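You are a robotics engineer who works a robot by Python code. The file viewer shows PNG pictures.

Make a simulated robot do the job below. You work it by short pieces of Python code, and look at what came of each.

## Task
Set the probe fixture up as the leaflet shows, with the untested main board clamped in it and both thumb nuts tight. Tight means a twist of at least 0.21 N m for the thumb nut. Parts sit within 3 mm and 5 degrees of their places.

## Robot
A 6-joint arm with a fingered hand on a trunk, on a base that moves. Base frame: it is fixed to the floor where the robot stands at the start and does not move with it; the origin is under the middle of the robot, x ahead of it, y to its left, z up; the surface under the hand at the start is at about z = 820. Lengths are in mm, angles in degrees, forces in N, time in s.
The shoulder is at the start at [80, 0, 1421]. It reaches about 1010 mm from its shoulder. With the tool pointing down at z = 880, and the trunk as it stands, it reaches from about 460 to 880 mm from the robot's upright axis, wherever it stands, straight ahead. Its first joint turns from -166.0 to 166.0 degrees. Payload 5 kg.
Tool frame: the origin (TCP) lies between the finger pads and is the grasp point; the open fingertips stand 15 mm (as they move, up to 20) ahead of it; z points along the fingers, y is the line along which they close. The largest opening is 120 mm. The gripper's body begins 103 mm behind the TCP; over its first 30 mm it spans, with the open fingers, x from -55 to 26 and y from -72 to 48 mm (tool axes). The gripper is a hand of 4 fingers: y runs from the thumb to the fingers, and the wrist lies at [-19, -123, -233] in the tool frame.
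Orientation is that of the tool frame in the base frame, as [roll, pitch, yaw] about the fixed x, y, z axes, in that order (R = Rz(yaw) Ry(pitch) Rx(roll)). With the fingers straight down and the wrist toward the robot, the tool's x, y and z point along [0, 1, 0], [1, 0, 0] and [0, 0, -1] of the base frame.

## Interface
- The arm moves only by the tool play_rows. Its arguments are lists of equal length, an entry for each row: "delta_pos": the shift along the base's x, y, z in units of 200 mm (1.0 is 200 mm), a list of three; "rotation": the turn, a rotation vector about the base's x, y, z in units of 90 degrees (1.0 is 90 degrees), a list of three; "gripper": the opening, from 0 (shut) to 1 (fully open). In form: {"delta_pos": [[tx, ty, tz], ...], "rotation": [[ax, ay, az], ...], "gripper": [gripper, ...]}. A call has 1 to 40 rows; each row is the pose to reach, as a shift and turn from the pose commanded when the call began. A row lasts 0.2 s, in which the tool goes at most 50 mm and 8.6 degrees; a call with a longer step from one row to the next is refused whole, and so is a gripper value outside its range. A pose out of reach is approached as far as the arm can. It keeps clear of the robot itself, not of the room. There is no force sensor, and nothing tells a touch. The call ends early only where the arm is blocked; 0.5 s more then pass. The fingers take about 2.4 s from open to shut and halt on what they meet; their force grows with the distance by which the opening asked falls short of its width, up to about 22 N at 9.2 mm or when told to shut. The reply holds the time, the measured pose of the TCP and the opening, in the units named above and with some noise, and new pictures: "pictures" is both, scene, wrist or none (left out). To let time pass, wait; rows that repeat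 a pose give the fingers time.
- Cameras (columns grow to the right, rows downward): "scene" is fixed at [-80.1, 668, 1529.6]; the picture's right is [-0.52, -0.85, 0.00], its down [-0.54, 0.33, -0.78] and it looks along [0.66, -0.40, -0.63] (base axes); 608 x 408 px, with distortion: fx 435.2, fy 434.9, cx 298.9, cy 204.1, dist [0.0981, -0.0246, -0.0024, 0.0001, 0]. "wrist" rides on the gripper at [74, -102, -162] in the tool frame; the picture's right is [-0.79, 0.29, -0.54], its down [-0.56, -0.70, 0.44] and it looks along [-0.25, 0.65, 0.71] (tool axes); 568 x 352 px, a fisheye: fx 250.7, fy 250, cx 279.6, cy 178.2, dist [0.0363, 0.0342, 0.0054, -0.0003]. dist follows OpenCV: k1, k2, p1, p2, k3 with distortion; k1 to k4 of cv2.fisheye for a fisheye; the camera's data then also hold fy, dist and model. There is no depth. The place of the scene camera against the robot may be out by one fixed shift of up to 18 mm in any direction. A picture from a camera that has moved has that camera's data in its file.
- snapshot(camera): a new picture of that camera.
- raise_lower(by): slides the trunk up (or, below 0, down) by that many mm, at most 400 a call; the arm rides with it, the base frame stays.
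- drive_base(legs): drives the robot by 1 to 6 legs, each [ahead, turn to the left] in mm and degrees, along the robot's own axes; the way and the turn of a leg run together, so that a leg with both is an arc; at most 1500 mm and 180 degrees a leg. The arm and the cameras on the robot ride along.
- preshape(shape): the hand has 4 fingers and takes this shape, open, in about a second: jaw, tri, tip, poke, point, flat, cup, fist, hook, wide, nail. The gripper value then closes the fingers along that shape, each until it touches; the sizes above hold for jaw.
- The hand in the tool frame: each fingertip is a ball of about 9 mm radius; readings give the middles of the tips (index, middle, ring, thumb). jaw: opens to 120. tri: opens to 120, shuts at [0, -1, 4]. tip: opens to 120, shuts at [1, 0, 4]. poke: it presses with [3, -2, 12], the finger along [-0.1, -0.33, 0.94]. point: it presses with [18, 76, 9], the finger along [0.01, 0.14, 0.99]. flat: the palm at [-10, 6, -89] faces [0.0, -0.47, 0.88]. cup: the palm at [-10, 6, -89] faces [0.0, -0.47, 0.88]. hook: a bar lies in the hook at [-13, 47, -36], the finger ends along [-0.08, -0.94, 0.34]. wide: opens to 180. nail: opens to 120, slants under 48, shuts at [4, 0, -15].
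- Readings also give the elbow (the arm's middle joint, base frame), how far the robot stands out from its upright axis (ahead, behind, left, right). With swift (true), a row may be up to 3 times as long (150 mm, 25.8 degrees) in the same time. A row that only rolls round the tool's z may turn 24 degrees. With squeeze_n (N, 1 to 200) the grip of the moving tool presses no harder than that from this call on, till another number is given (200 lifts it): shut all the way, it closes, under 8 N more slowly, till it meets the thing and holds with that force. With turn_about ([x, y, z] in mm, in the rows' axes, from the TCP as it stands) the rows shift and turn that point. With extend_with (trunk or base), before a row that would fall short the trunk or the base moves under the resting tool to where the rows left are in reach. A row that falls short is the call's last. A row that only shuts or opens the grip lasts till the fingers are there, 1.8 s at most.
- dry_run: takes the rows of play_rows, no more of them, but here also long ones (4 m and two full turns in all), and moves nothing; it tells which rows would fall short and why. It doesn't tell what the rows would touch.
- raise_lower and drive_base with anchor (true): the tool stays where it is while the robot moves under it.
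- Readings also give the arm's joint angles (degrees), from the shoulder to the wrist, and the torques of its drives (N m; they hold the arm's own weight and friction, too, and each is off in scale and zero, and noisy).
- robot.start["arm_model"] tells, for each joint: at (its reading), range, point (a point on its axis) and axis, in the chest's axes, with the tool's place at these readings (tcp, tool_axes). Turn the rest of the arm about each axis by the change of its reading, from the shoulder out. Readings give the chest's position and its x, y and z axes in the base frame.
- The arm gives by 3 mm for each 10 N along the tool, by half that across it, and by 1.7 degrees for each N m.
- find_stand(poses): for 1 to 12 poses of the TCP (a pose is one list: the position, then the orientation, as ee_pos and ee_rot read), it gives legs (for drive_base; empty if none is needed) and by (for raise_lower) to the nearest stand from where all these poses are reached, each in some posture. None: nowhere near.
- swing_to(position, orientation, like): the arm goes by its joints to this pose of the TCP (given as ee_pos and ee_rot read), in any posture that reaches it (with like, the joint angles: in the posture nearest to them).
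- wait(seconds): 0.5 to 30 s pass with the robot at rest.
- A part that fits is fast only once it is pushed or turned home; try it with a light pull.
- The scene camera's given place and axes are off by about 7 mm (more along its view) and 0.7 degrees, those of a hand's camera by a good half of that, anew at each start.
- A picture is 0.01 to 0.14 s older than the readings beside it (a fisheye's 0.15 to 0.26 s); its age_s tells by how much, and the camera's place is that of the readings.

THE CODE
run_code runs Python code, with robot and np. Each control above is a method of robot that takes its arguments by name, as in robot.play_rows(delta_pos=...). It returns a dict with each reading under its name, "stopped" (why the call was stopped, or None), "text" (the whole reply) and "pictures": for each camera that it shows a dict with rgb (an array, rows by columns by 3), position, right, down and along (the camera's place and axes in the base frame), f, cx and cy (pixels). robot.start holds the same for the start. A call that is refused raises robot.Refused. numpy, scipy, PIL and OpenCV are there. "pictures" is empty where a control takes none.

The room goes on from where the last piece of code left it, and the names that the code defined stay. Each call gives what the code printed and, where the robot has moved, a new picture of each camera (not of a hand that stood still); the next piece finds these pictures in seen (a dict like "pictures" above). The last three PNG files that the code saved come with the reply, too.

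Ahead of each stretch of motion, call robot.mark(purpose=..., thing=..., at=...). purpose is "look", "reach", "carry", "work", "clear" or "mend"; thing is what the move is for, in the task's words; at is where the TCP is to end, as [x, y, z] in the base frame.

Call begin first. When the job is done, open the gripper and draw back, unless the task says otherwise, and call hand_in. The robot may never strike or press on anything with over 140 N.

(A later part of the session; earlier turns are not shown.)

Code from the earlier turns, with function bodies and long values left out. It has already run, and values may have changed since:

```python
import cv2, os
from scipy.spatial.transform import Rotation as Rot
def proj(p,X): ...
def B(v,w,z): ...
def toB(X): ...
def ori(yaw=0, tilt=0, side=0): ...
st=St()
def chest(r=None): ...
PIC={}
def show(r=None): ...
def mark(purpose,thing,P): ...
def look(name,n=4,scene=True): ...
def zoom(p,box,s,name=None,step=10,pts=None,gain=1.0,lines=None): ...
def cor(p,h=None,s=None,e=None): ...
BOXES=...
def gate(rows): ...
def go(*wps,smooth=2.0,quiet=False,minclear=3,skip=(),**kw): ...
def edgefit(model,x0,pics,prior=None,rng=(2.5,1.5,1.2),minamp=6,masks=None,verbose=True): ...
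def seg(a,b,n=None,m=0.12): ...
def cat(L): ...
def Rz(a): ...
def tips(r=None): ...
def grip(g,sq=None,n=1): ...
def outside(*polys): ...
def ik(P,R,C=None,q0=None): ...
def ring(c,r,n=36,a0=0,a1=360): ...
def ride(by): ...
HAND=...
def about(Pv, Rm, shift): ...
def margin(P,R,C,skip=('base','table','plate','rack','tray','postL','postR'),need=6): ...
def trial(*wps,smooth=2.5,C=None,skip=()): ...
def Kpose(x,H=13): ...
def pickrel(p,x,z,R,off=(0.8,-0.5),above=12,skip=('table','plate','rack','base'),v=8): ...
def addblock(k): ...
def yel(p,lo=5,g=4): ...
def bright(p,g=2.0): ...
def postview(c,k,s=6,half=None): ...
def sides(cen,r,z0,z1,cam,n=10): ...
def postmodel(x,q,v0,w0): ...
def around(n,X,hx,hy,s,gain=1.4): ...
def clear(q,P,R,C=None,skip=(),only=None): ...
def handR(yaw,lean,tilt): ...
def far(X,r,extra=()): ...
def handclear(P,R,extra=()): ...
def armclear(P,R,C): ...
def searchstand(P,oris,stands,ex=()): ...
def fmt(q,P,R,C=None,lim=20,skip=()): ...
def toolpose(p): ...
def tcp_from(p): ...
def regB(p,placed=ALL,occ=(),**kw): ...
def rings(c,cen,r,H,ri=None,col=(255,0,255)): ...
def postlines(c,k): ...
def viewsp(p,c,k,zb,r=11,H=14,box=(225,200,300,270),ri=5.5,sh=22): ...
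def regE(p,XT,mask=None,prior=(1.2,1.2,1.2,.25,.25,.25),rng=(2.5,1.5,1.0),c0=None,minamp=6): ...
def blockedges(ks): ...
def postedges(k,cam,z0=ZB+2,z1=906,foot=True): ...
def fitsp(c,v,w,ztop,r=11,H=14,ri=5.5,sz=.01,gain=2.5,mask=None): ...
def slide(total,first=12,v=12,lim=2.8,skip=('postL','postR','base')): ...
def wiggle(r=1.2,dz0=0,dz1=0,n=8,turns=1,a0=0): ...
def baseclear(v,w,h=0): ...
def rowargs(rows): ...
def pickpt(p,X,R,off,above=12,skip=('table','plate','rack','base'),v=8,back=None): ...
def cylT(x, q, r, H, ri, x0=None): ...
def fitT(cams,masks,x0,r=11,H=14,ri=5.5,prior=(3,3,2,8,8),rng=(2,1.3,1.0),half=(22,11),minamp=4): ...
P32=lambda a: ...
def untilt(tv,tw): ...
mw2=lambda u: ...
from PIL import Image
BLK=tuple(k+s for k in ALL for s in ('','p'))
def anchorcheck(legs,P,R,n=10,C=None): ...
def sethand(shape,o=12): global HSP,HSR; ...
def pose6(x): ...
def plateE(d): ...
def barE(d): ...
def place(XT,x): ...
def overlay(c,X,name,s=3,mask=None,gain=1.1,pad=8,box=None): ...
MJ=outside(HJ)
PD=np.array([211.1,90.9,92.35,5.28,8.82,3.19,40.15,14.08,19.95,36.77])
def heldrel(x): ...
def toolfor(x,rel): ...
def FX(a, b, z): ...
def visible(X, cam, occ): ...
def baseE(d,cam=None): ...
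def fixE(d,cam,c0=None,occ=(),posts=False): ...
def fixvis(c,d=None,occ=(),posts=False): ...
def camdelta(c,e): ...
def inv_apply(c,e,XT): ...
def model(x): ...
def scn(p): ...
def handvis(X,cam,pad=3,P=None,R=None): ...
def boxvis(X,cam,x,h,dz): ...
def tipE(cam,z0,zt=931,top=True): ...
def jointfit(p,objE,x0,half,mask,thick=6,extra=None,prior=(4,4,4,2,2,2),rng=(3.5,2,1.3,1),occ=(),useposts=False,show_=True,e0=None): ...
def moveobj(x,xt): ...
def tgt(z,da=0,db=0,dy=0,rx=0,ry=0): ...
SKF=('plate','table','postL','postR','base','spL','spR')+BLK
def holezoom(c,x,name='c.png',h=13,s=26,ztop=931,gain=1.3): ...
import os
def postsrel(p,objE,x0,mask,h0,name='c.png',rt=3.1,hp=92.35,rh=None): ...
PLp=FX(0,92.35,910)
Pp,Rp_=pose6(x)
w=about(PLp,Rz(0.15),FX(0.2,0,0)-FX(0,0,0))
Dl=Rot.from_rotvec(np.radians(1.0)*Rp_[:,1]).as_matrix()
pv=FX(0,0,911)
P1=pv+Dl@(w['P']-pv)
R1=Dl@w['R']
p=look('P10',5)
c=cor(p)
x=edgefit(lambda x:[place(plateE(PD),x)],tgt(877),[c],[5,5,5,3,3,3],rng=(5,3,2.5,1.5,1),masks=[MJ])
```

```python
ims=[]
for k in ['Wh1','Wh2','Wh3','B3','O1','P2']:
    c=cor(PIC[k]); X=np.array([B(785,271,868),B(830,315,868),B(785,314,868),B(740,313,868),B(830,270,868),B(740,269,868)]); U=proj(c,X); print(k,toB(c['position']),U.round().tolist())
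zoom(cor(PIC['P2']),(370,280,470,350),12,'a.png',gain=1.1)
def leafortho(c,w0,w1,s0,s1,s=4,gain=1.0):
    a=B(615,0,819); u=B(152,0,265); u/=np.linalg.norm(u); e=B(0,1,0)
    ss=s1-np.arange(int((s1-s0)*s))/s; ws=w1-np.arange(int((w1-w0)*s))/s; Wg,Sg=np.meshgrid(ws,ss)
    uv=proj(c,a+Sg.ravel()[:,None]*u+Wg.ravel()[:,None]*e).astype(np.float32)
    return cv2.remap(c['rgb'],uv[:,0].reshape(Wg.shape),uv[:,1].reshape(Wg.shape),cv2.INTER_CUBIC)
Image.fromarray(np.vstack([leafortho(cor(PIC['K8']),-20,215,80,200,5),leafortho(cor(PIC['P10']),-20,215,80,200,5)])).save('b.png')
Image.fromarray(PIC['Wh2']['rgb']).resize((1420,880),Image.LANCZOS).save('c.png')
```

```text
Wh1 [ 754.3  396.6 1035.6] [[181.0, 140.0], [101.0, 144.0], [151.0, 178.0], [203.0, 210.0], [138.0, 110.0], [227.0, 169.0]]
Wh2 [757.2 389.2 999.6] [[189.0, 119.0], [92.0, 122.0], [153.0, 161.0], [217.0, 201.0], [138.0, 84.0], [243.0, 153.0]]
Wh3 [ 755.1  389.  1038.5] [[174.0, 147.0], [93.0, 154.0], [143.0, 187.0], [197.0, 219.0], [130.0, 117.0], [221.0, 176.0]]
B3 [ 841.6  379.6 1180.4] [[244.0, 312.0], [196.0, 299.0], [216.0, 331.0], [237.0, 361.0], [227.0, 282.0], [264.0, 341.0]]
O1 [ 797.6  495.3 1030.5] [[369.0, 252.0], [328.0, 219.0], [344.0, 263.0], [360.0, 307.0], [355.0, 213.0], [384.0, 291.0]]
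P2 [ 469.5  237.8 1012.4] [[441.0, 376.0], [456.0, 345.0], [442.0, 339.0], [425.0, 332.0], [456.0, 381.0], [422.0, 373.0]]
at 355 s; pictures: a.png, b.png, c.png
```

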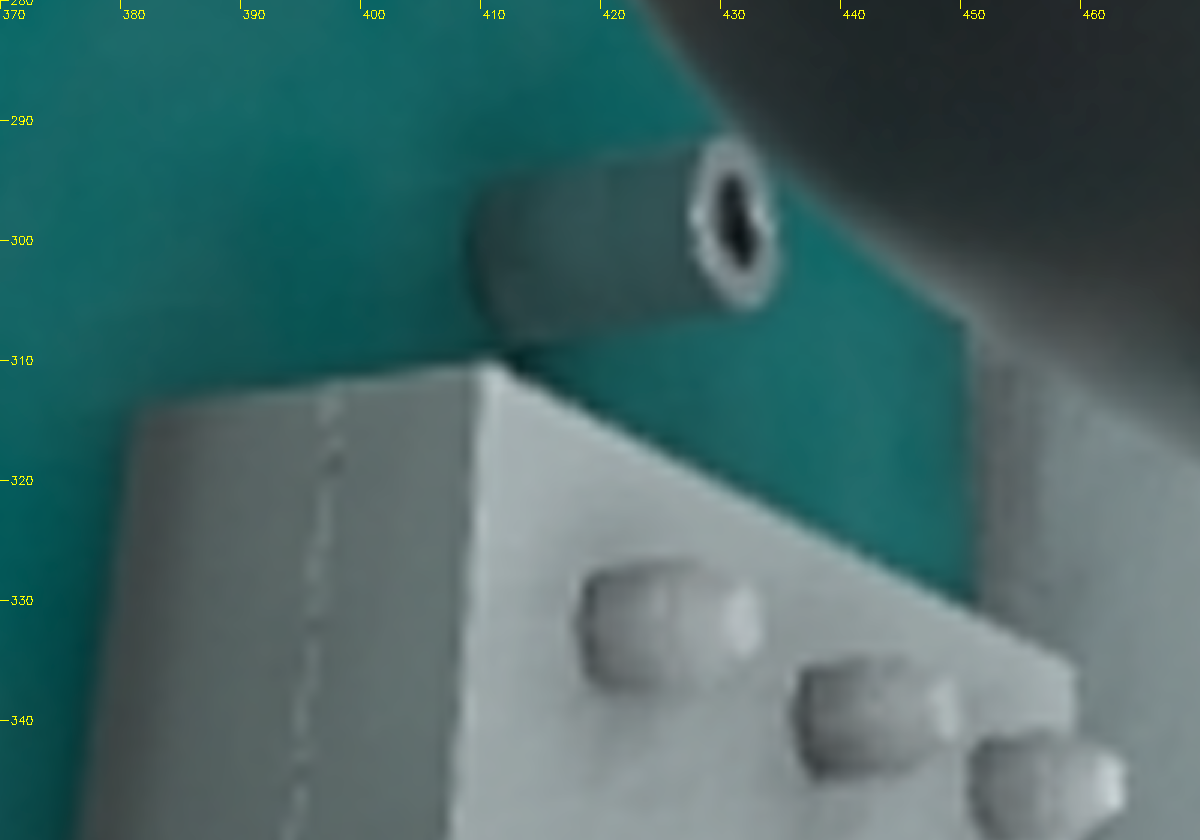

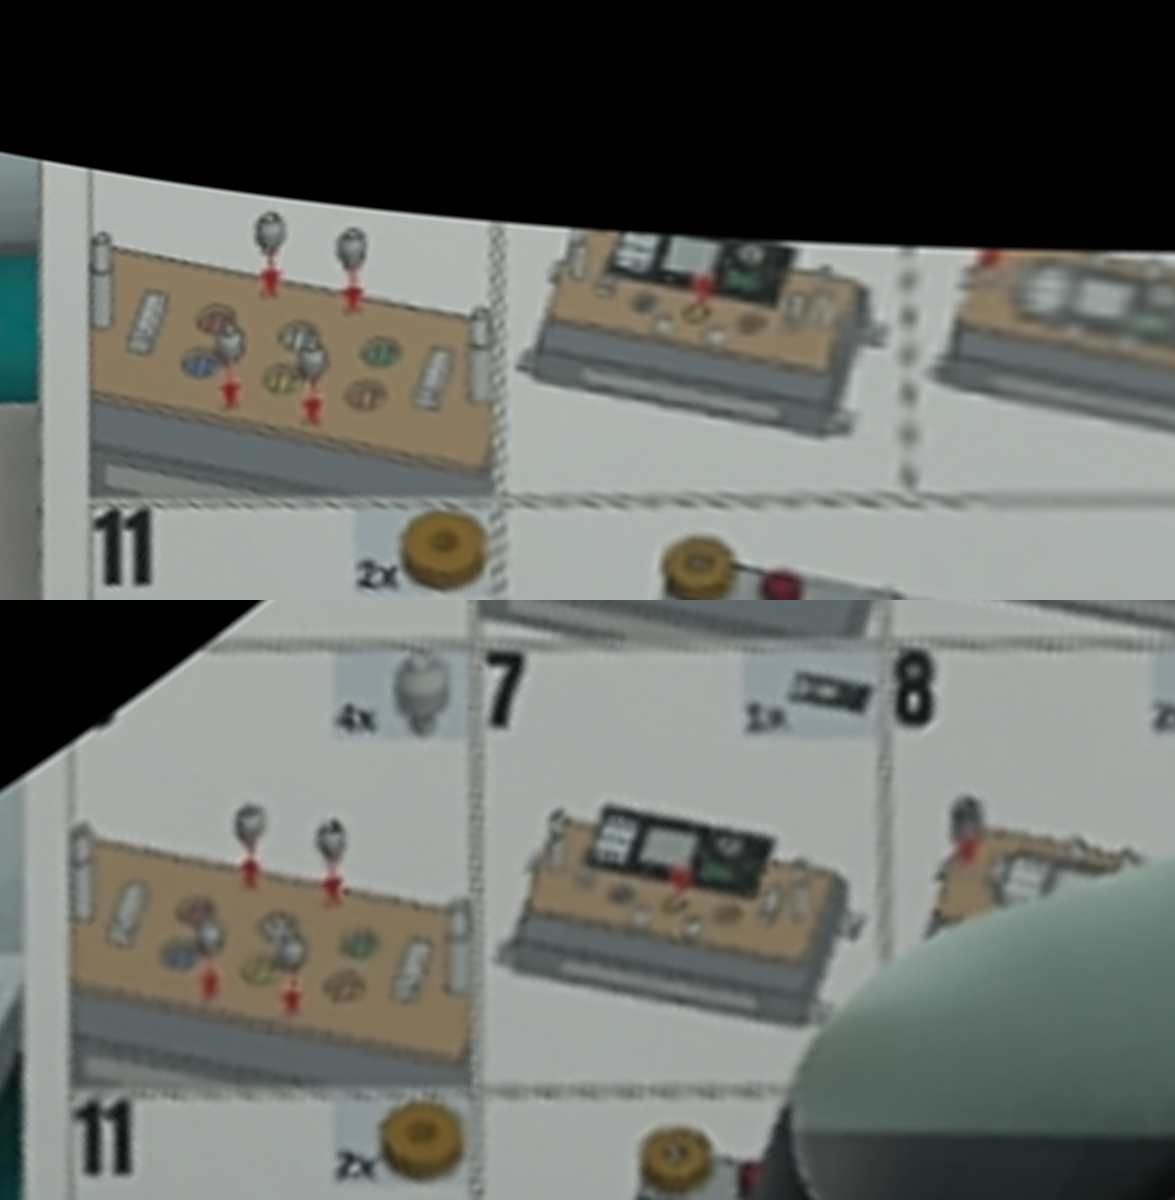

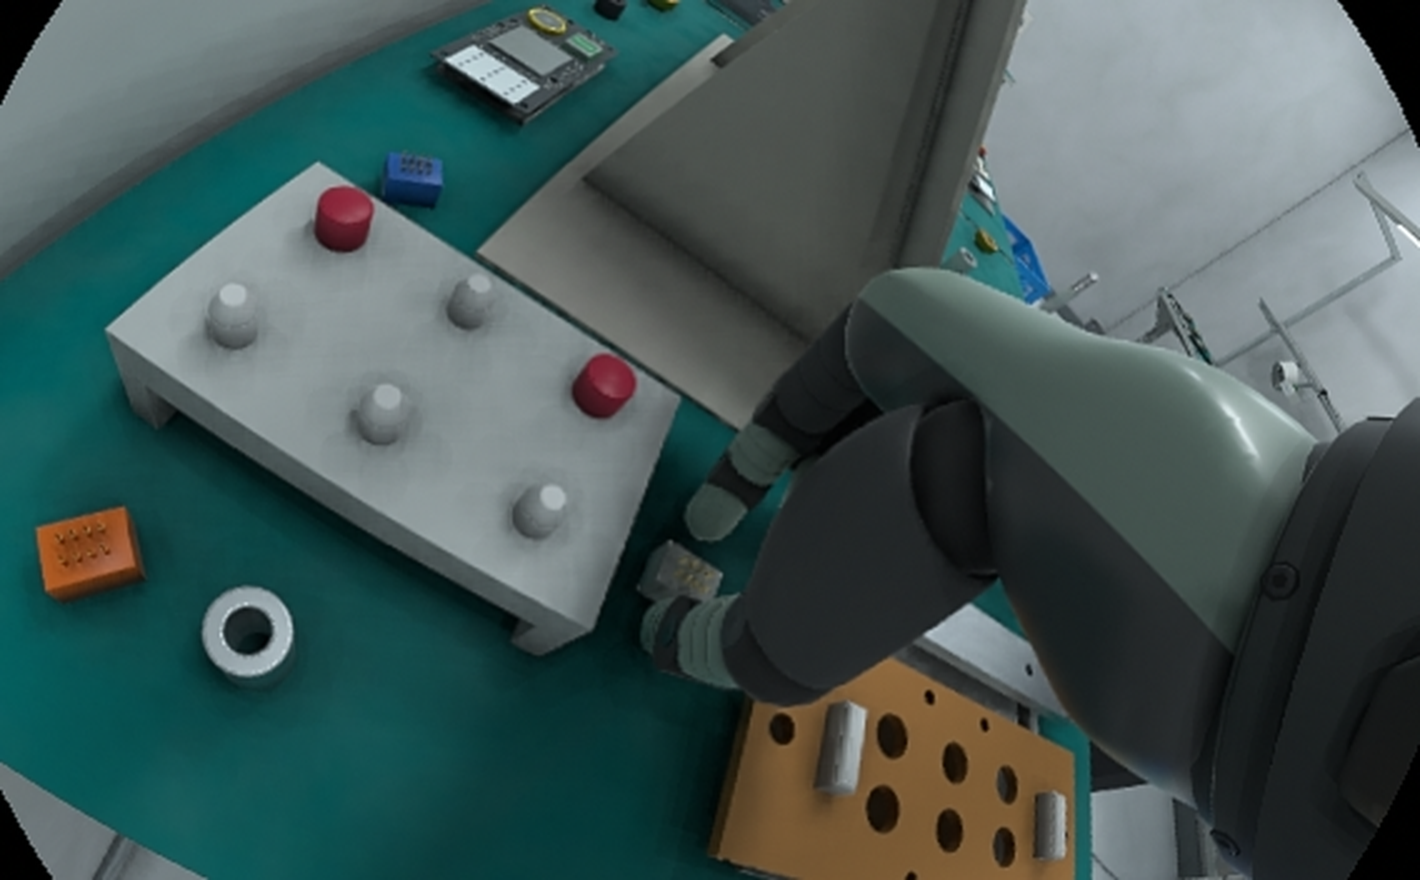

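```python
sethand('tip',24)
for k in BLK+('spL','spR'): BOXES.pop(k,None)
BOXES['plate']=([436,262,820],[632,372,833])   # the empty rails
BOXES['bar']=([439,230,820],[653,265,839.5])
BOXES['nest']=([444,-37,860],[538,176,873.5])
BOXES['stopL']=([474,132,873],[505,146,884]); BOXES['stopR']=([477,-6,873],[507,8,884])
WP={'a':(740,313),'b':(785,314),'c':(830,315),'d':(785,271),'r1':(740.6,268.8),'r2':(830.7,270.6)}
HO={'BL':(36.8,20),'BR':(36.8,-20),'FL':(-36.8,20),'FR':(-36.8,-20)}
SK=('base','table','plate','rack','nest')+tuple('pin%d'%i for i in range(6))
for z in (1220,1260,1300,1340,1380,1420):
    C=chest(); C[2,3]=z; out=[]
    for k,(v,w) in WP.items():
        b=max((round(margin(B(v,w,875),handR(y,l,t),C,SK,need=12)[0]),-abs(l)-abs(t),y,l,t) for y in (-30,-15,0,15,30) for l in (0,) for t in (0,))
        out.append((k,b[0],b[2]))
    o2=[]
    for y in (0,15,30,45,60):
        o2.append((y,min(round(margin(FX(a,b,zz),ori(y),C,SK,need=3)[0]) for a,b in HO.values() for zz in (889,915))))
    print(z,out,o2)
```

```text
1220 [('a', 26, 30), ('b', 26, 15), ('c', 19, 15), ('d', 27, -15), ('r1', -1, -15), ('r2', 20, -15)] [(0, -11), (15, -11), (30, -13), (45, -16), (60, -19)]
1260 [('a', 31, 15), ('b', 25, 15), ('c', 17, 15), ('d', 26, -15), ('r1', -1, -15), ('r2', 18, -15)] [(0, -2), (15, -4), (30, -7), (45, -11), (60, -16)]
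1300 [('a', 30, 15), ('b', 23, 15), ('c', 15, 15), ('d', 24, -15), ('r1', -1, -15), ('r2', 16, -15)] [(0, 7), (15, 4), (30, 0), (45, -6), (60, -11)]
1340 [('a', 28, 15), ('b', 21, 15), ('c', 12, 15), ('d', 22, -15), ('r1', -1, -15), ('r2', 13, -15)] [(0, 7), (15, 9), (30, 6), (45, 0), (60, -7)]
1380 [('a', 26, 0), ('b', 18, 15), ('c', 8, 0), ('d', 19, -15), ('r1', -1, -15), ('r2', 9, -15)] [(0, 4), (15, 6), (30, 10), (45, 6), (60, -2)]
1420 [('a', 23, 0), ('b', 15, 0), ('c', -2, 0), ('d', 16, -15), ('r1', -1, -15), ('r2', 1, -15)] [(0, 1), (15, 4), (30, 7), (45, 11), (60, 4)]
at 355 s; pictures: none, as the robot has not moved
```

```python
sethand('jaw',100)
SKN=('plate','table','base','nest','stopL','stopR')
go(dict(P=st.P+[0,0,-1.0],v=2),smooth=1,skip=SKN,quiet=True)
Pu=st.P+B(15,20,95)
mark('clear','brown plate',Pu)
grip(0.87)
go(dict(P=st.P+[0,0,30],v=15),dict(P=st.P+[0,0,70],v=28),dict(P=Pu,R=ori(5),v=30),smooth=1.6,skip=SKN,quiet=True); show()
p=look('P11',5)
HJ2=np.array([(232,300),(238,282),(258,265),(283,256),(296,235),(302,205),(318,190),(298,196),(276,182),(281,160),(310,128),(345,105),(568,120),(568,352),(470,352),(398,236),(345,270),(325,295),(295,300),(280,314),(250,316)])
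xp,cw,cs_=jointfit(p,plateE(PD),tgt(873),(105.5,45.5),outside(HJ2),e0=np.array([0.2,0.2,-2.5,0,-.1,0]),rng=(3,2,1.3,1),useposts=True)
```

```text
t 356.7 bench [490.1  74.  876.5] err [-0.8 -1.5 -0.1] [-0.3 -0.1  0. ] w 103.9 q [70.2, -5.9, 0.0, 98.4, 16.9, -58.5, -21.6] stopped None
t 358.7 bench [505.6  95.9 971.5] err [-0.3  0.3 -0.1] [ 0.  -0.2  0. ] w 103.9 q [64.7, -3.6, 0.0, 112.5, 10.2, -73.1, -16.1] stopped None
obj [490.23, 69.66, 872.8, -88.86, -0.11, -0.11] ew [-2.71, 1.95, -3.81, -0.11, -0.26, -0.0] es [0.02, -0.01, -0.08, 0.0, 0.0, 0.01] [523, 628]
 hole errors (back,left,z): L [-0.49, -0.14, 872.61] R [-0.37, -0.14, 872.98]
at 359 s; pictures: scene, wrist, a.png, b.png
```

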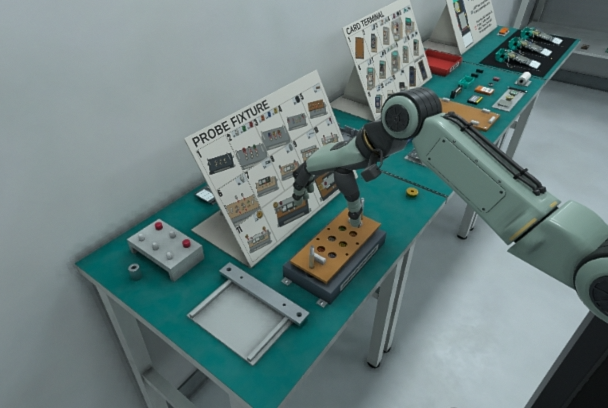

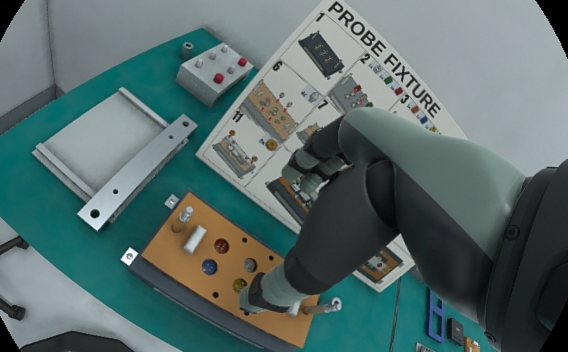

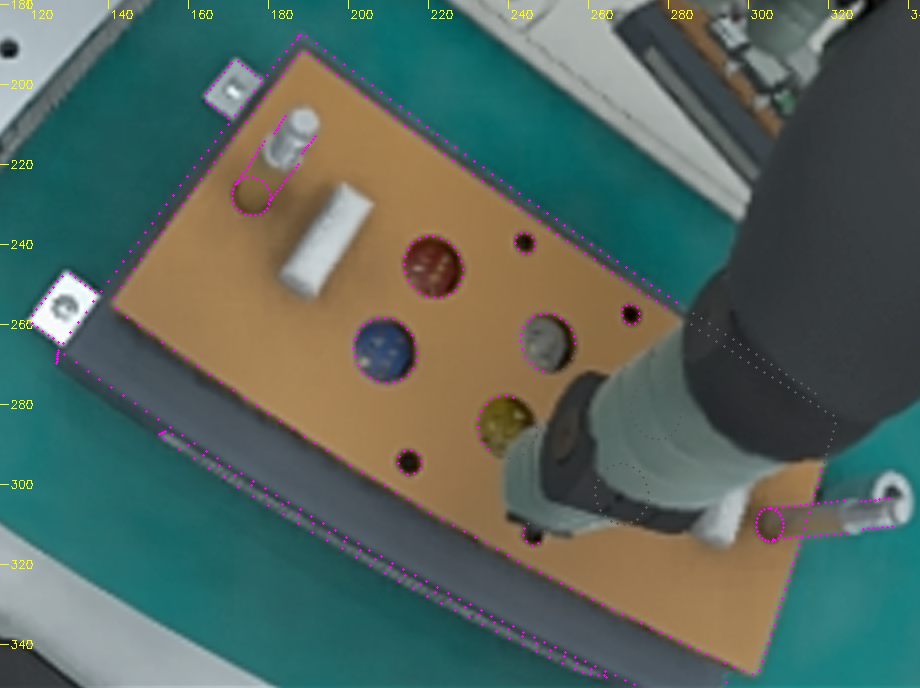

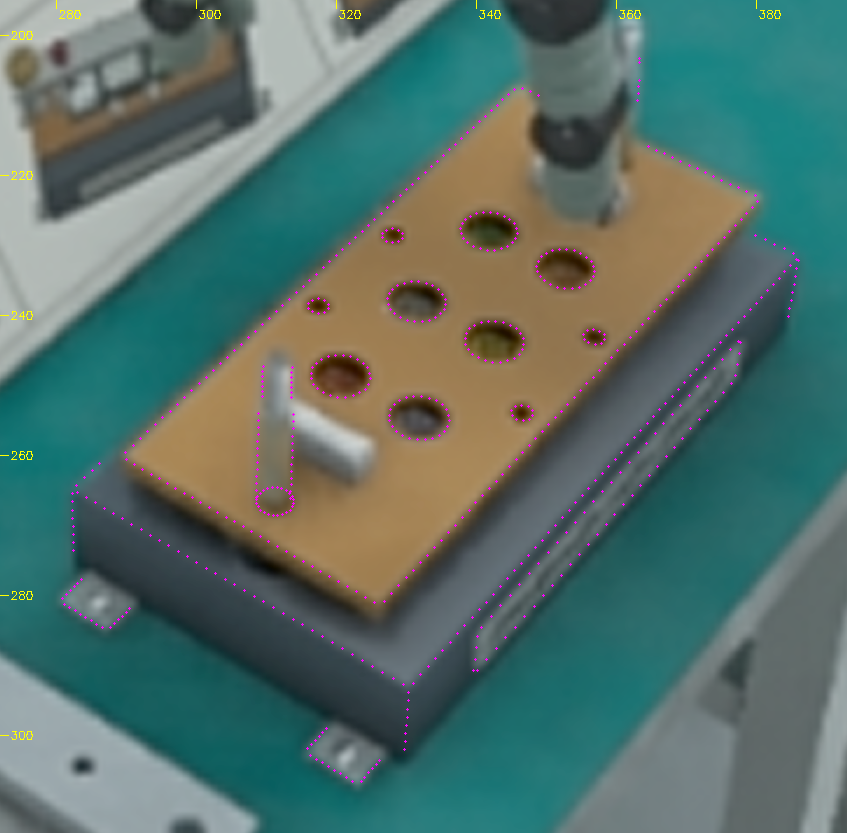

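```python
XPL=np.array([490.23,69.66,872.8,-88.86,0,0])
def revE(b,a,prof,cam,rings_=(),n=6):
    # silhouette of a body of revolution: b base point, a axis, prof list of (height,radius); rings_: (height,radius,a0,a1) angles from the side facing the camera
    d=cam-b; e1=d-(d@a)*a; e1/=np.linalg.norm(e1); e2=np.cross(a,e1); el=(d@a)/(d@e1); E=[]
    for (h0,r0),(h1,r1) in zip(prof[:-1],prof[1:]):
        if abs(h1-h0)<1e-6: continue
        k=np.clip((r1-r0)/(h1-h0)*el,-.95,.95); t=np.arccos(k)
        for s_ in (1,-1):
            u=np.cos(t)*e1+s_*np.sin(t)*e2; E.append(seg(b+h0*a+r0*u,b+h1*a+r1*u,n))
    for h,r,t0,t1,m in rings_:
        t=np.radians(np.linspace(t0,t1,m,endpoint=t1-t0<360)); E.append((b+h*a+r*(np.cos(t)[:,None]*e1+np.sin(t)[:,None]*e2),-np.sin(t)[:,None]*e1+np.cos(t)[:,None]*e2))
    return cat(E)
UP=np.array([0,0,1.])
def wpinE(b,a,cam,d):
    r,h1,h2,rt=d; return revE(b,a,[(0,r),(h1,r),(h2,rt)],cam,[(0,r,-80,80,12),(h2,rt,0,360,14)])
def rpinE(b,a,cam,d):
    r,h=d; return revE(b,a,[(0,r),(h,r)],cam,[(0,r,-80,80,12),(h,r,95,265,12)])
def rackE(x,cam,pins,dw,dr,which):
    P,R=pose6([x[0],x[1],x[2],x[3],0,0]); L,W=x[4:6]
    E=[seg(P+R@[-L/2,s*W/2,0],P+R@[L/2,s*W/2,0],40) for s in (1,-1)]+[seg(P+R@[s*L/2,-W/2,0],P+R@[s*L/2,W/2,0],25) for s in (1,-1)]
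    for i,k in enumerate(WP):
        if k in which: b=B(pins[i][0],pins[i][1],x[2]); E.append(wpinE(b,UP,cam,dw) if i<4 else rpinE(b,UP,cam,dr))
    return cat(E)
names=['Wh1','Wh2','Wh3','P2','P11','P5']; cams=[cor(PIC[k]) for k in names]+[scn(PIC['P11'])]; masks=[HAND]*3+[MJ]*3+[None]
RK0=np.r_[785,292,859,0.8,142,88]; PN0=np.array(list(WP.values()),float); 
ims=[overlay(c,rackE(RK0,c['position'],PN0,[6,9,16,3],[7,10.5],WP)[0],None,3,m,box=bx) for c,m,bx in zip(cams[:3],masks,[(50,80,280,260),(30,50,290,270),(50,80,280,260)])]
Image.fromarray(np.hstack([np.pad(i,((0,660-i.shape[0]),(0,0),(0,0))) for i in ims[:2]])).save('a.png')
overlay(cams[-1],rackE(RK0,cams[-1]['position'],PN0,[6,9,16,3],[7,10.5],WP)[0],'b.png',12);
```

```text
at 359 s; pictures: a.png, b.png
```

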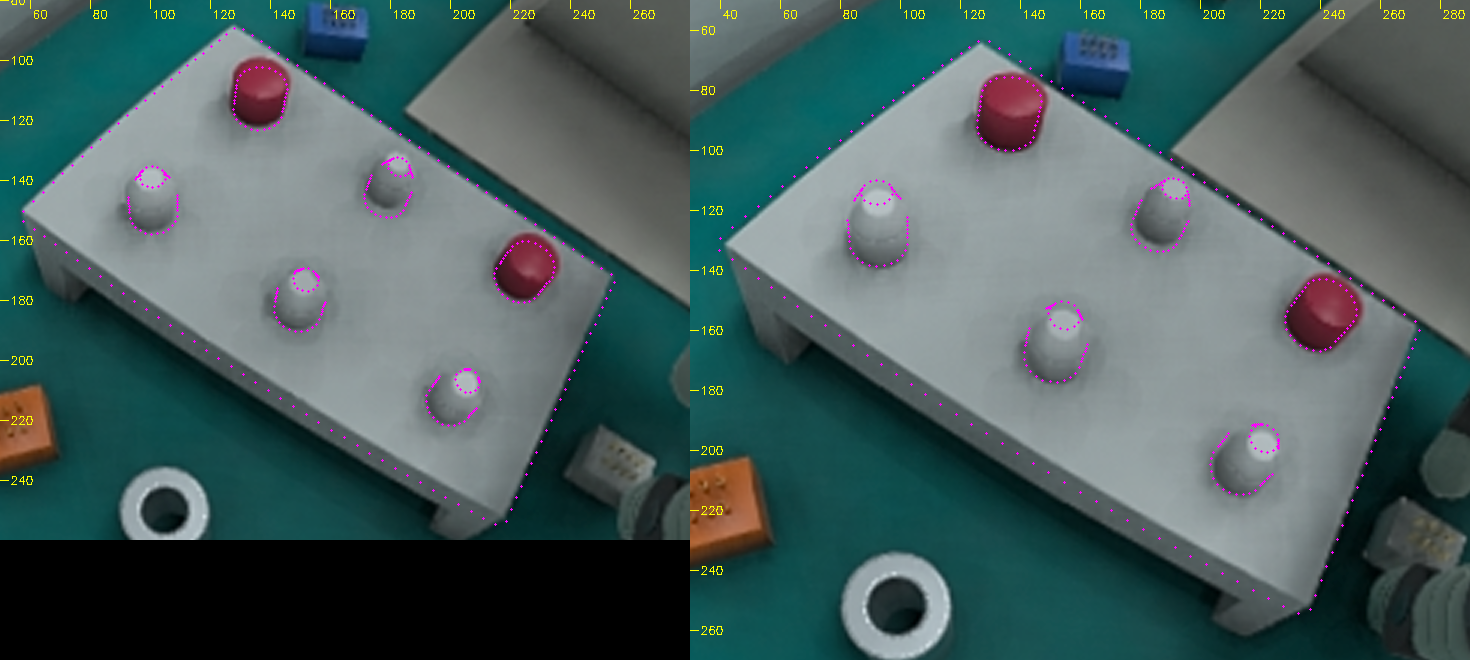

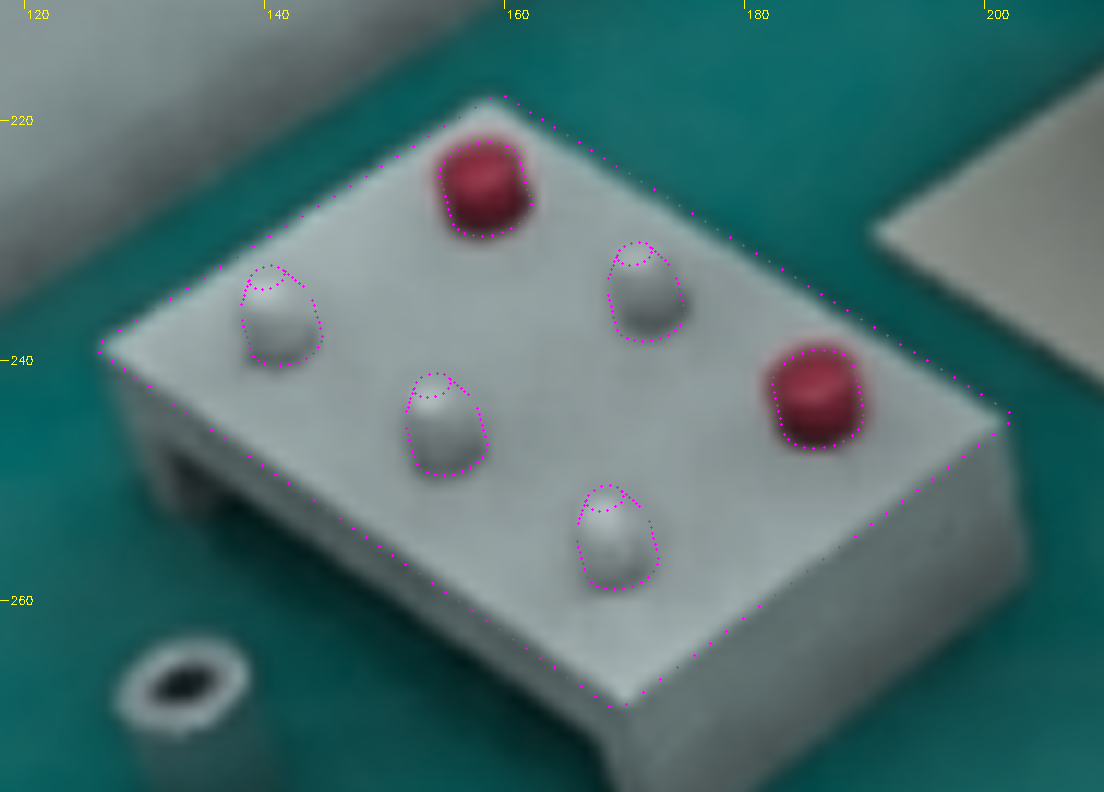

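```python
def unpack(x): return x[:6],x[6:18].reshape(6,2),x[18:22],x[22:24]
def model(x):
    rk,pn,dw,dr=unpack(x); return [inv_apply(c,x[24+6*i:30+6*i],rackE(rk,c['position'],pn,dw,dr,WP)) for i,c in enumerate(cams)]
RK0=np.r_[785,292,859,1.2,140,85]
x0=np.r_[RK0,PN0.ravel(),6,9,16,3,7.8,11.5,np.tile([0,0,-1.5,0,0,0],len(cams)-1),np.zeros(6)]
pr=np.r_[3,3,2,2,4,4,[2]*12,1,2,2,1,1,2,np.tile([2,2,2,.25,.25,.25],len(cams)-1),.7,.7,.7,.03,.03,.03]
xr=edgefit(model,x0,cams,pr,rng=(3,2,1.3,1),masks=masks,minamp=3,verbose=False)
RKX,PNX,DW,DR=unpack(xr); print(RKX.round(2),PNX.round(2).tolist(),DW.round(2).tolist(),DR.round(2).tolist()); print(xr[24:].reshape(-1,6).round(2).tolist())
M=model(xr)
overlay(cams[1],M[1][0],'a.png',5,HAND); overlay(cams[3],M[3][0],'b.png',12,MJ,box=(400,300,475,351)); overlay(cams[4],M[4][0],'c.png',12,MJ);
```

```text
[785.5 292.  858.8   1.2 140.6  84.5] [[739.83, 313.72], [785.11, 314.65], [830.11, 315.7], [786.03, 269.42], [740.86, 268.29], [831.3, 270.28]] [6.01, 8.07, 13.84, 3.17] [7.85, 10.84]
[[0.01, -0.21, -1.53, 0.06, 0.08, 0.01], [0.32, 0.5, 0.58, 0.18, -0.0, -0.03], [0.16, 0.55, -2.69, -0.0, 0.02, 0.06], [-1.97, 0.21, -4.48, 0.33, -0.02, -0.1], [-2.08, 0.12, -1.52, 0.04, 0.14, -0.13], [0.26, -1.36, 0.42, 0.02, 0.18, -0.05], [0.4, -0.38, 0.18, 0.01, 0.01, -0.0]]
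at 359 s; pictures: a.png, b.png, c.png
```

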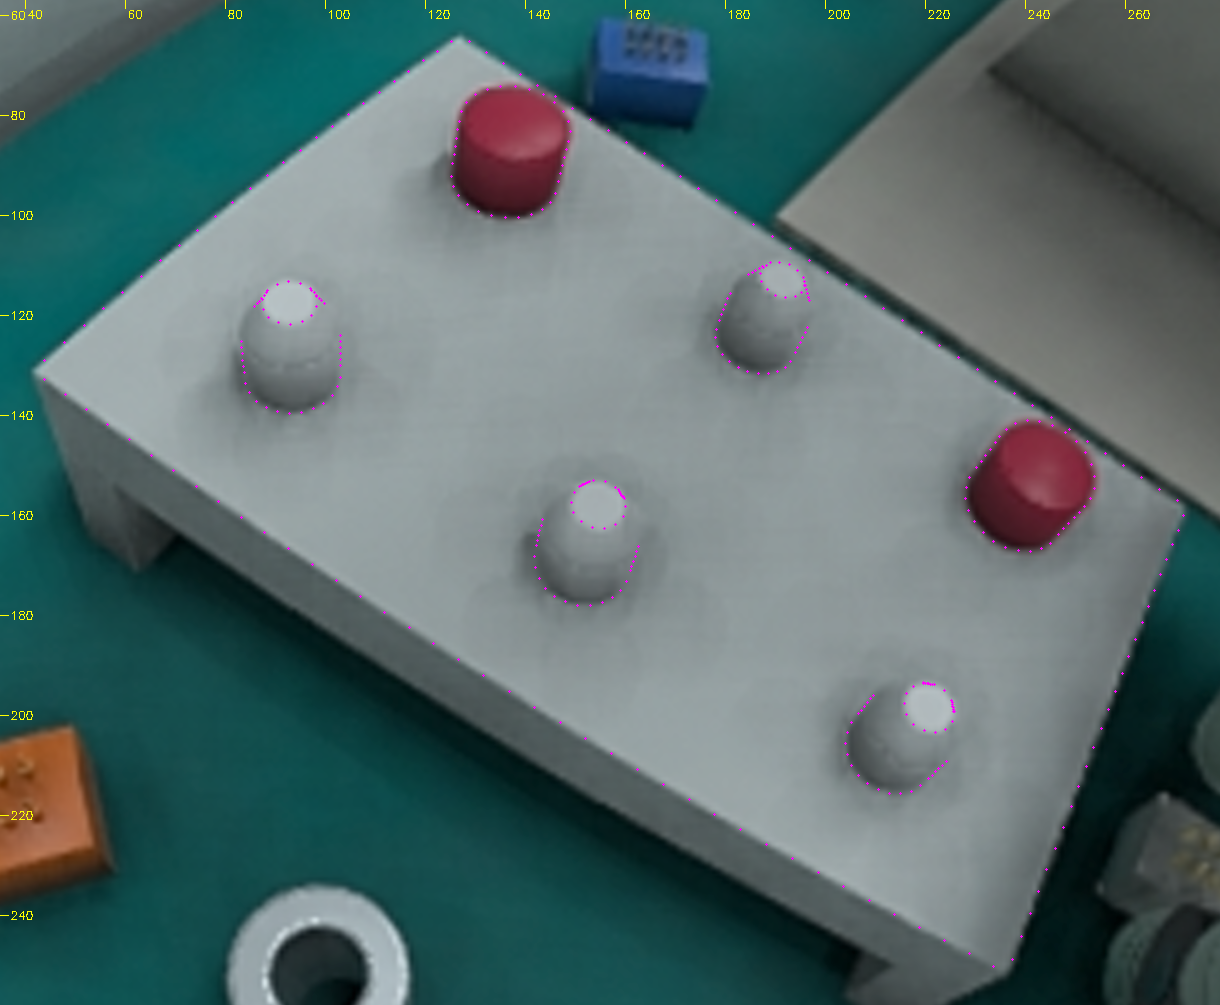

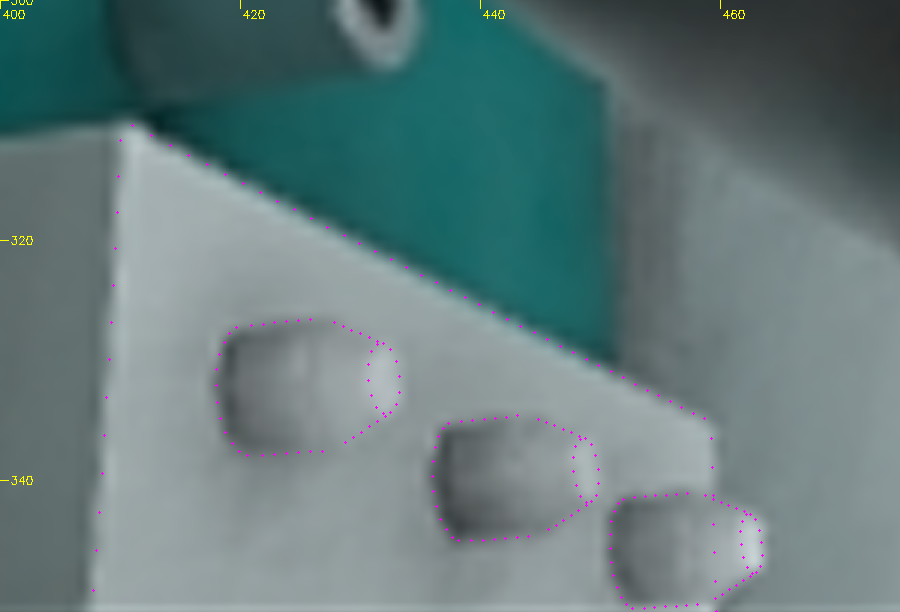

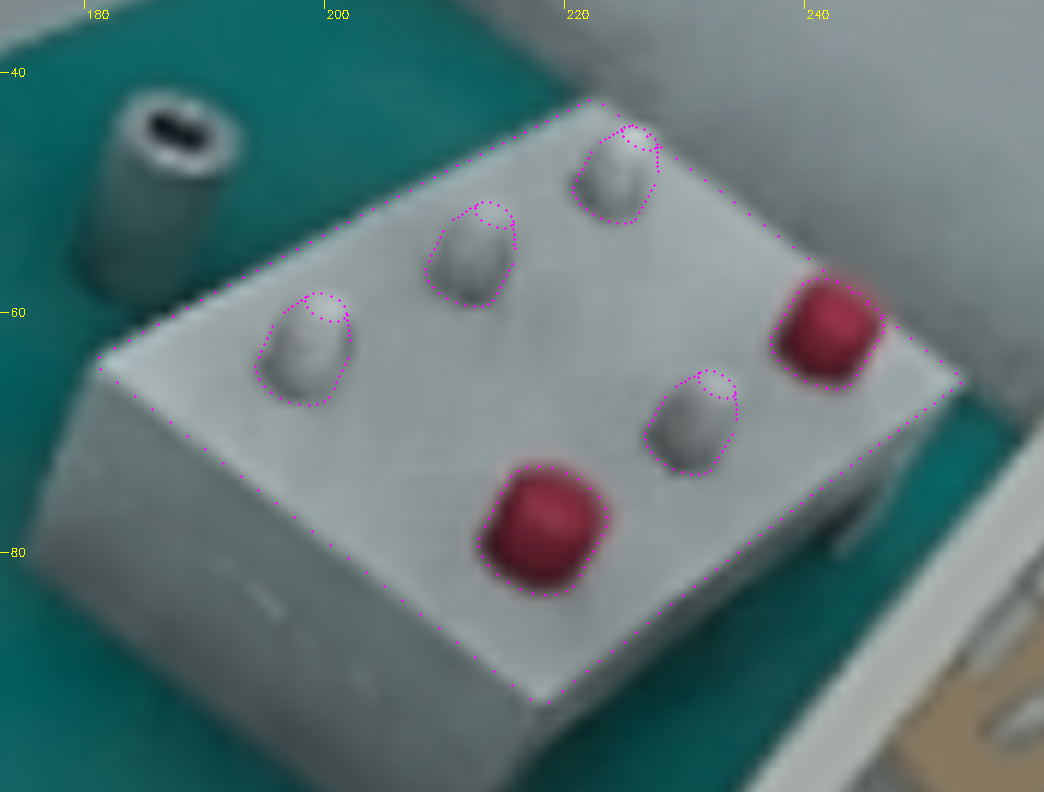

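```python
for i,k in enumerate(WP):
    WP[k]=tuple(PNX[i]); r_,h_=(6,873) if i<4 else (8,871)
    BOXES['pin%d'%i]=([PNX[i][0]-r_*.8,PNX[i][1]-r_*.8,850],[PNX[i][0]+r_*.8,PNX[i][1]+r_*.8,h_+2])
sethand('tip',60)
RP=handR(10,0,0)
print(toB(RP@np.array([0,14,5.])),toB(RP@np.array([0,-14,3.8])),toB(handR(10,0,2.5)@np.array([0,14,5.])),toB(handR(10,0,2.5)@np.array([0,-14,3.8])))
w=[dict(P=B(620,255,1040),g=0.5),dict(P=B(738,315,1068),R=RP,g=0.22)]
rows=trial(*w,smooth=2.5); gate(rows)
```

```text
[13.8  2.4 -5. ] [-13.8  -2.4  -3.8] [13.6  2.4 -5.6] [-13.9  -2.5  -3.2]
rows 11 ik err 0 joint margin 34.7 max dq 7.4 q end [ 39.6  34.1   0.   75.3  -2.4 -72.5   3.7] 
  near: {}
  q2 min -3.0 q6 min -79.0 q4 min 75.3
at 359 s; pictures: scene, wrist
```

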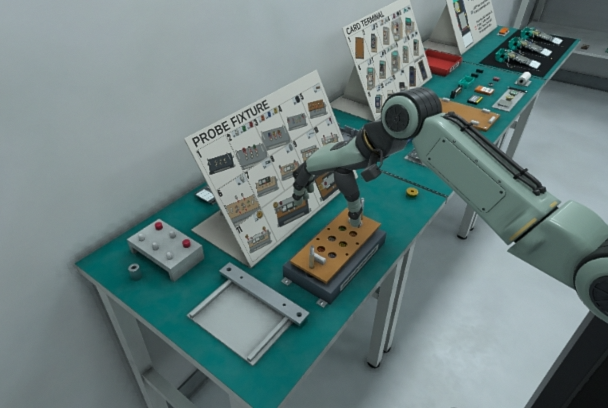

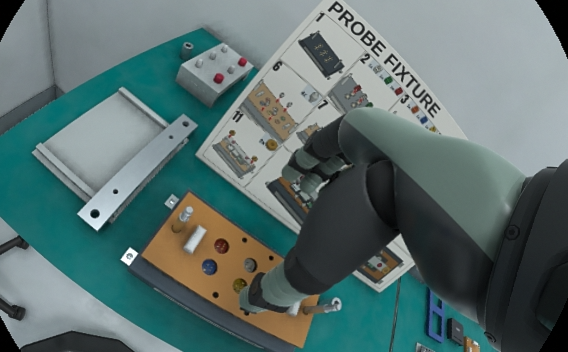

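```python
RP=handR(10,0,-2)
mark('reach','white locating pin',B(739.8,313.7,874))
r=robot.preshape(shape='tip'); st.r=r; st.g=1.0
go(dict(P=B(620,255,1040),g=0.5),dict(P=B(738.5,313,1068),R=RP,g=0.22),smooth=2.5,quiet=True)
sethand('tip',26)
C=chest(); C[2,3]-=170; q,e=ik(st.P-[0,0,170],st.R,C); print(fmt(q,st.P-[0,0,170],st.R,C,30))
ride(-170)
p=look('N1',5); tips()
Image.fromarray(p['rgb']).resize((1136,704),Image.LANCZOS).save('a.png')
zoom(scn(p),(115,160,235,275),8,'b.png',gain=1.2);
```

```text
{'rack': (22.2, 19), 'pin0': (13.8, 20), 'pin1': (18.1, 20)}
t 365.0 bench [737.5 313.8 899. ] err [-1.   0.8  1. ] [-0.2  0.2 -0. ] w 25.6 q [39.7, 32.8, 0.0, 76.7, -2.6, -70.7, 3.6] stopped None
chest z 1372.3
tips [ 0.3 23.3  5. ] [  0.1 -23.6   4. ] mid [ 0.2 -0.2  4.5] gap 28.9 width 25.6
at 365 s; pictures: scene, wrist, a.png, b.png
```

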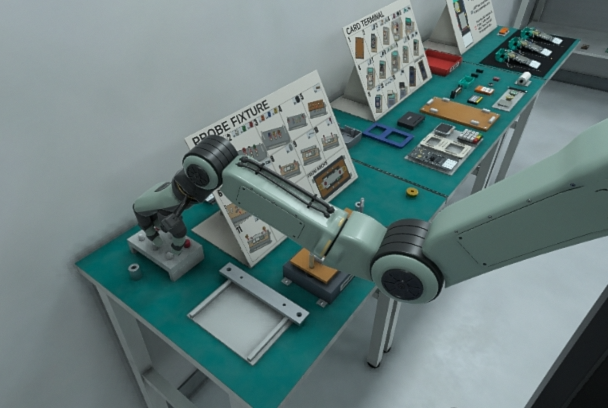

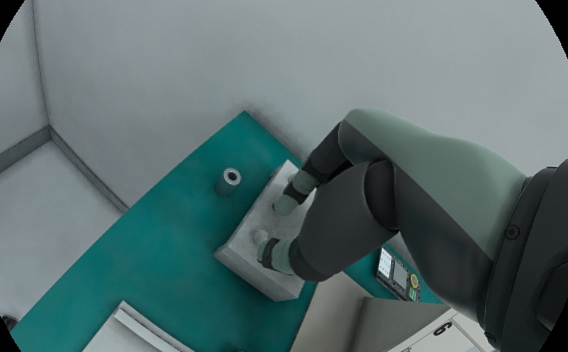

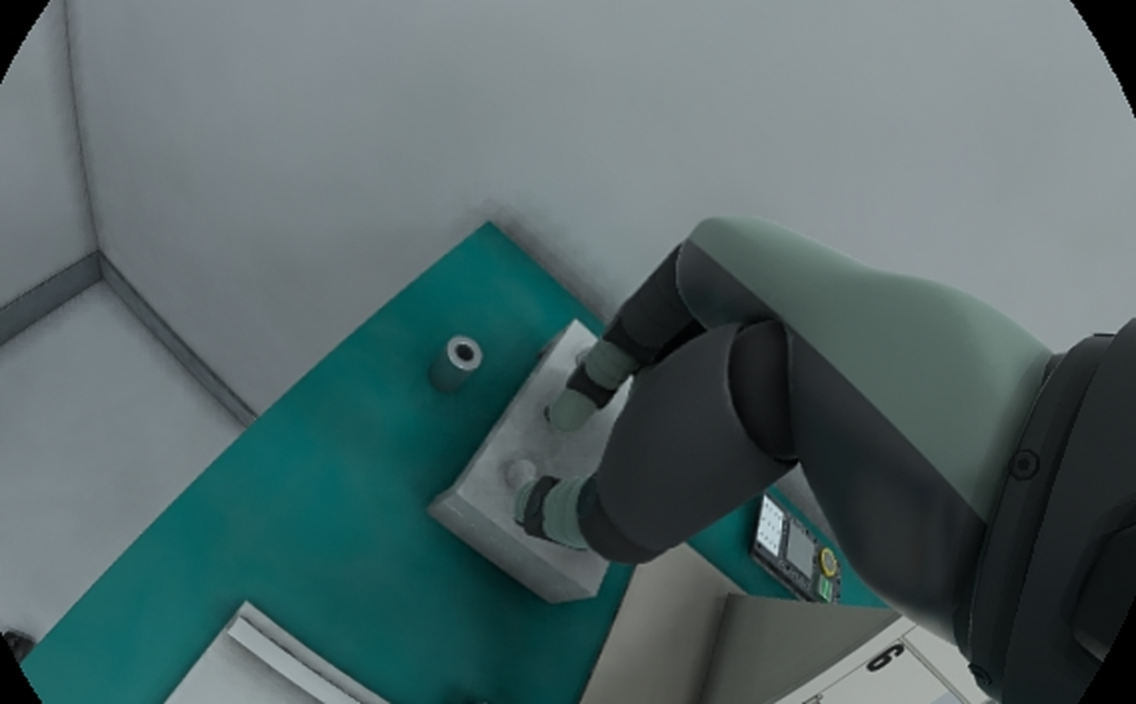

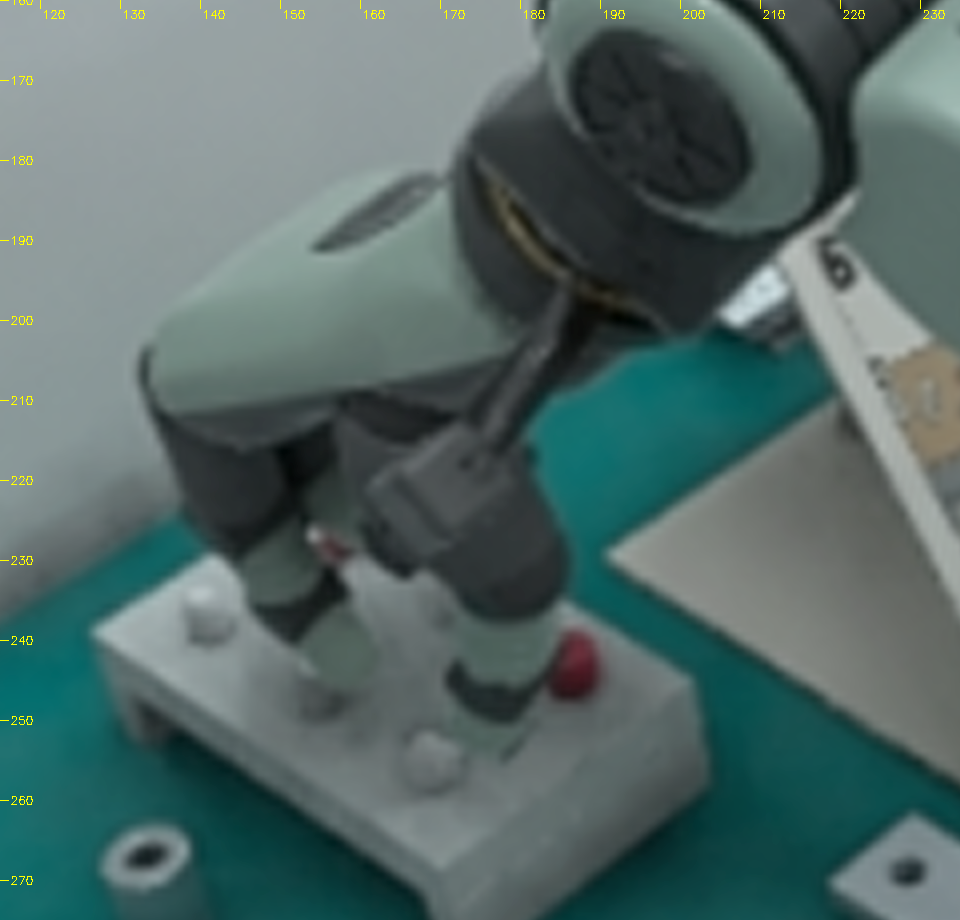

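```python
HT=np.array([(253,262),(256,243),(266,235),(288,235),(298,228),(304,208),(290,218),(276,218),(270,208),(280,185),(305,153),(345,105),(568,120),(568,352),(470,352),(398,236),(345,272),(322,285),(295,280),(265,274)])
MT=outside(HT)
def regtool(p,c,e):
    T,Rt=toolpose(p); Rm=Rot.from_rotvec(np.radians(e[3:])).as_matrix(); return c['position']+e[:3]+Rm@(T-c['position']),Rm@Rt
INRACK=list(WP)
def rackreg(p,which=None,mask=None,name='a.png',e0=(0,0,-2,0,0,0)):
    c=cor(p); which=INRACK if which is None else which; mask=mask or MT
    XT=rackE(RKX,c['position'],PNX,DW,DR,which)
    P,R=pose6([*RKX[:4],0,0]); L,W=RKX[4:6]; cam=c['position']
    V=[seg(P+R@[a*L/2,b*W/2,0],P+R@[a*L/2,b*W/2,-36],12) for a,b in ((-1,1),(-1,-1))]
    XT=cat([XT]+V+[ring(B(*GB,849),10,24),ring(B(*GB,849),5.5,12)]*(GB is not None)) if GB is not None else cat([XT]+V)
    e=edgefit(lambda e:[inv_apply(c,e,XT)],np.array(e0,float),[c],[2,2,2,.2,.2,.2],rng=(3,2,1.3,1),masks=[mask],minamp=3)
    overlay(camdelta(c,e),XT[0],name,7,mask,gain=1.3)
    T,Rt=regtool(p,c,e); print('tcp registered',toB(T),'minus cmd',toB(T-p['cmd'][0])); return T,Rt,camdelta(c,e)
# the far grey spacer in the rack's frame
CR_=[camdelta(c,xr[24+6*i:30+6*i]) for i,c in enumerate(cams)]
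xg=edgefit(lambda x:[cat([ring(B(*x[:3]),x[3],30),ring(B(*x[:3]),x[4],16)]) for c in CR_],[784,371,849,10,5.5],CR_,[3,3,3,1,1],rng=(3,2,1.2,1),masks=masks)
GB=xg[:2]
T,Rt,cw=rackreg(PIC['N1'])
```

```text
fit [784.29, 371.25, 848.84, 9.94, 5.38] n [46, 46, 46, 42, 41, 42, 46] mad px 0.13
fit [4.76, -12.85, 1.11, 2.35, 1.26, 1.68] n [141] mad px 0.22
tcp registered [739.6 309.7 897.6] minus cmd [ 1.1 -3.3 -0.4]
at 365 s; pictures: a.png
```

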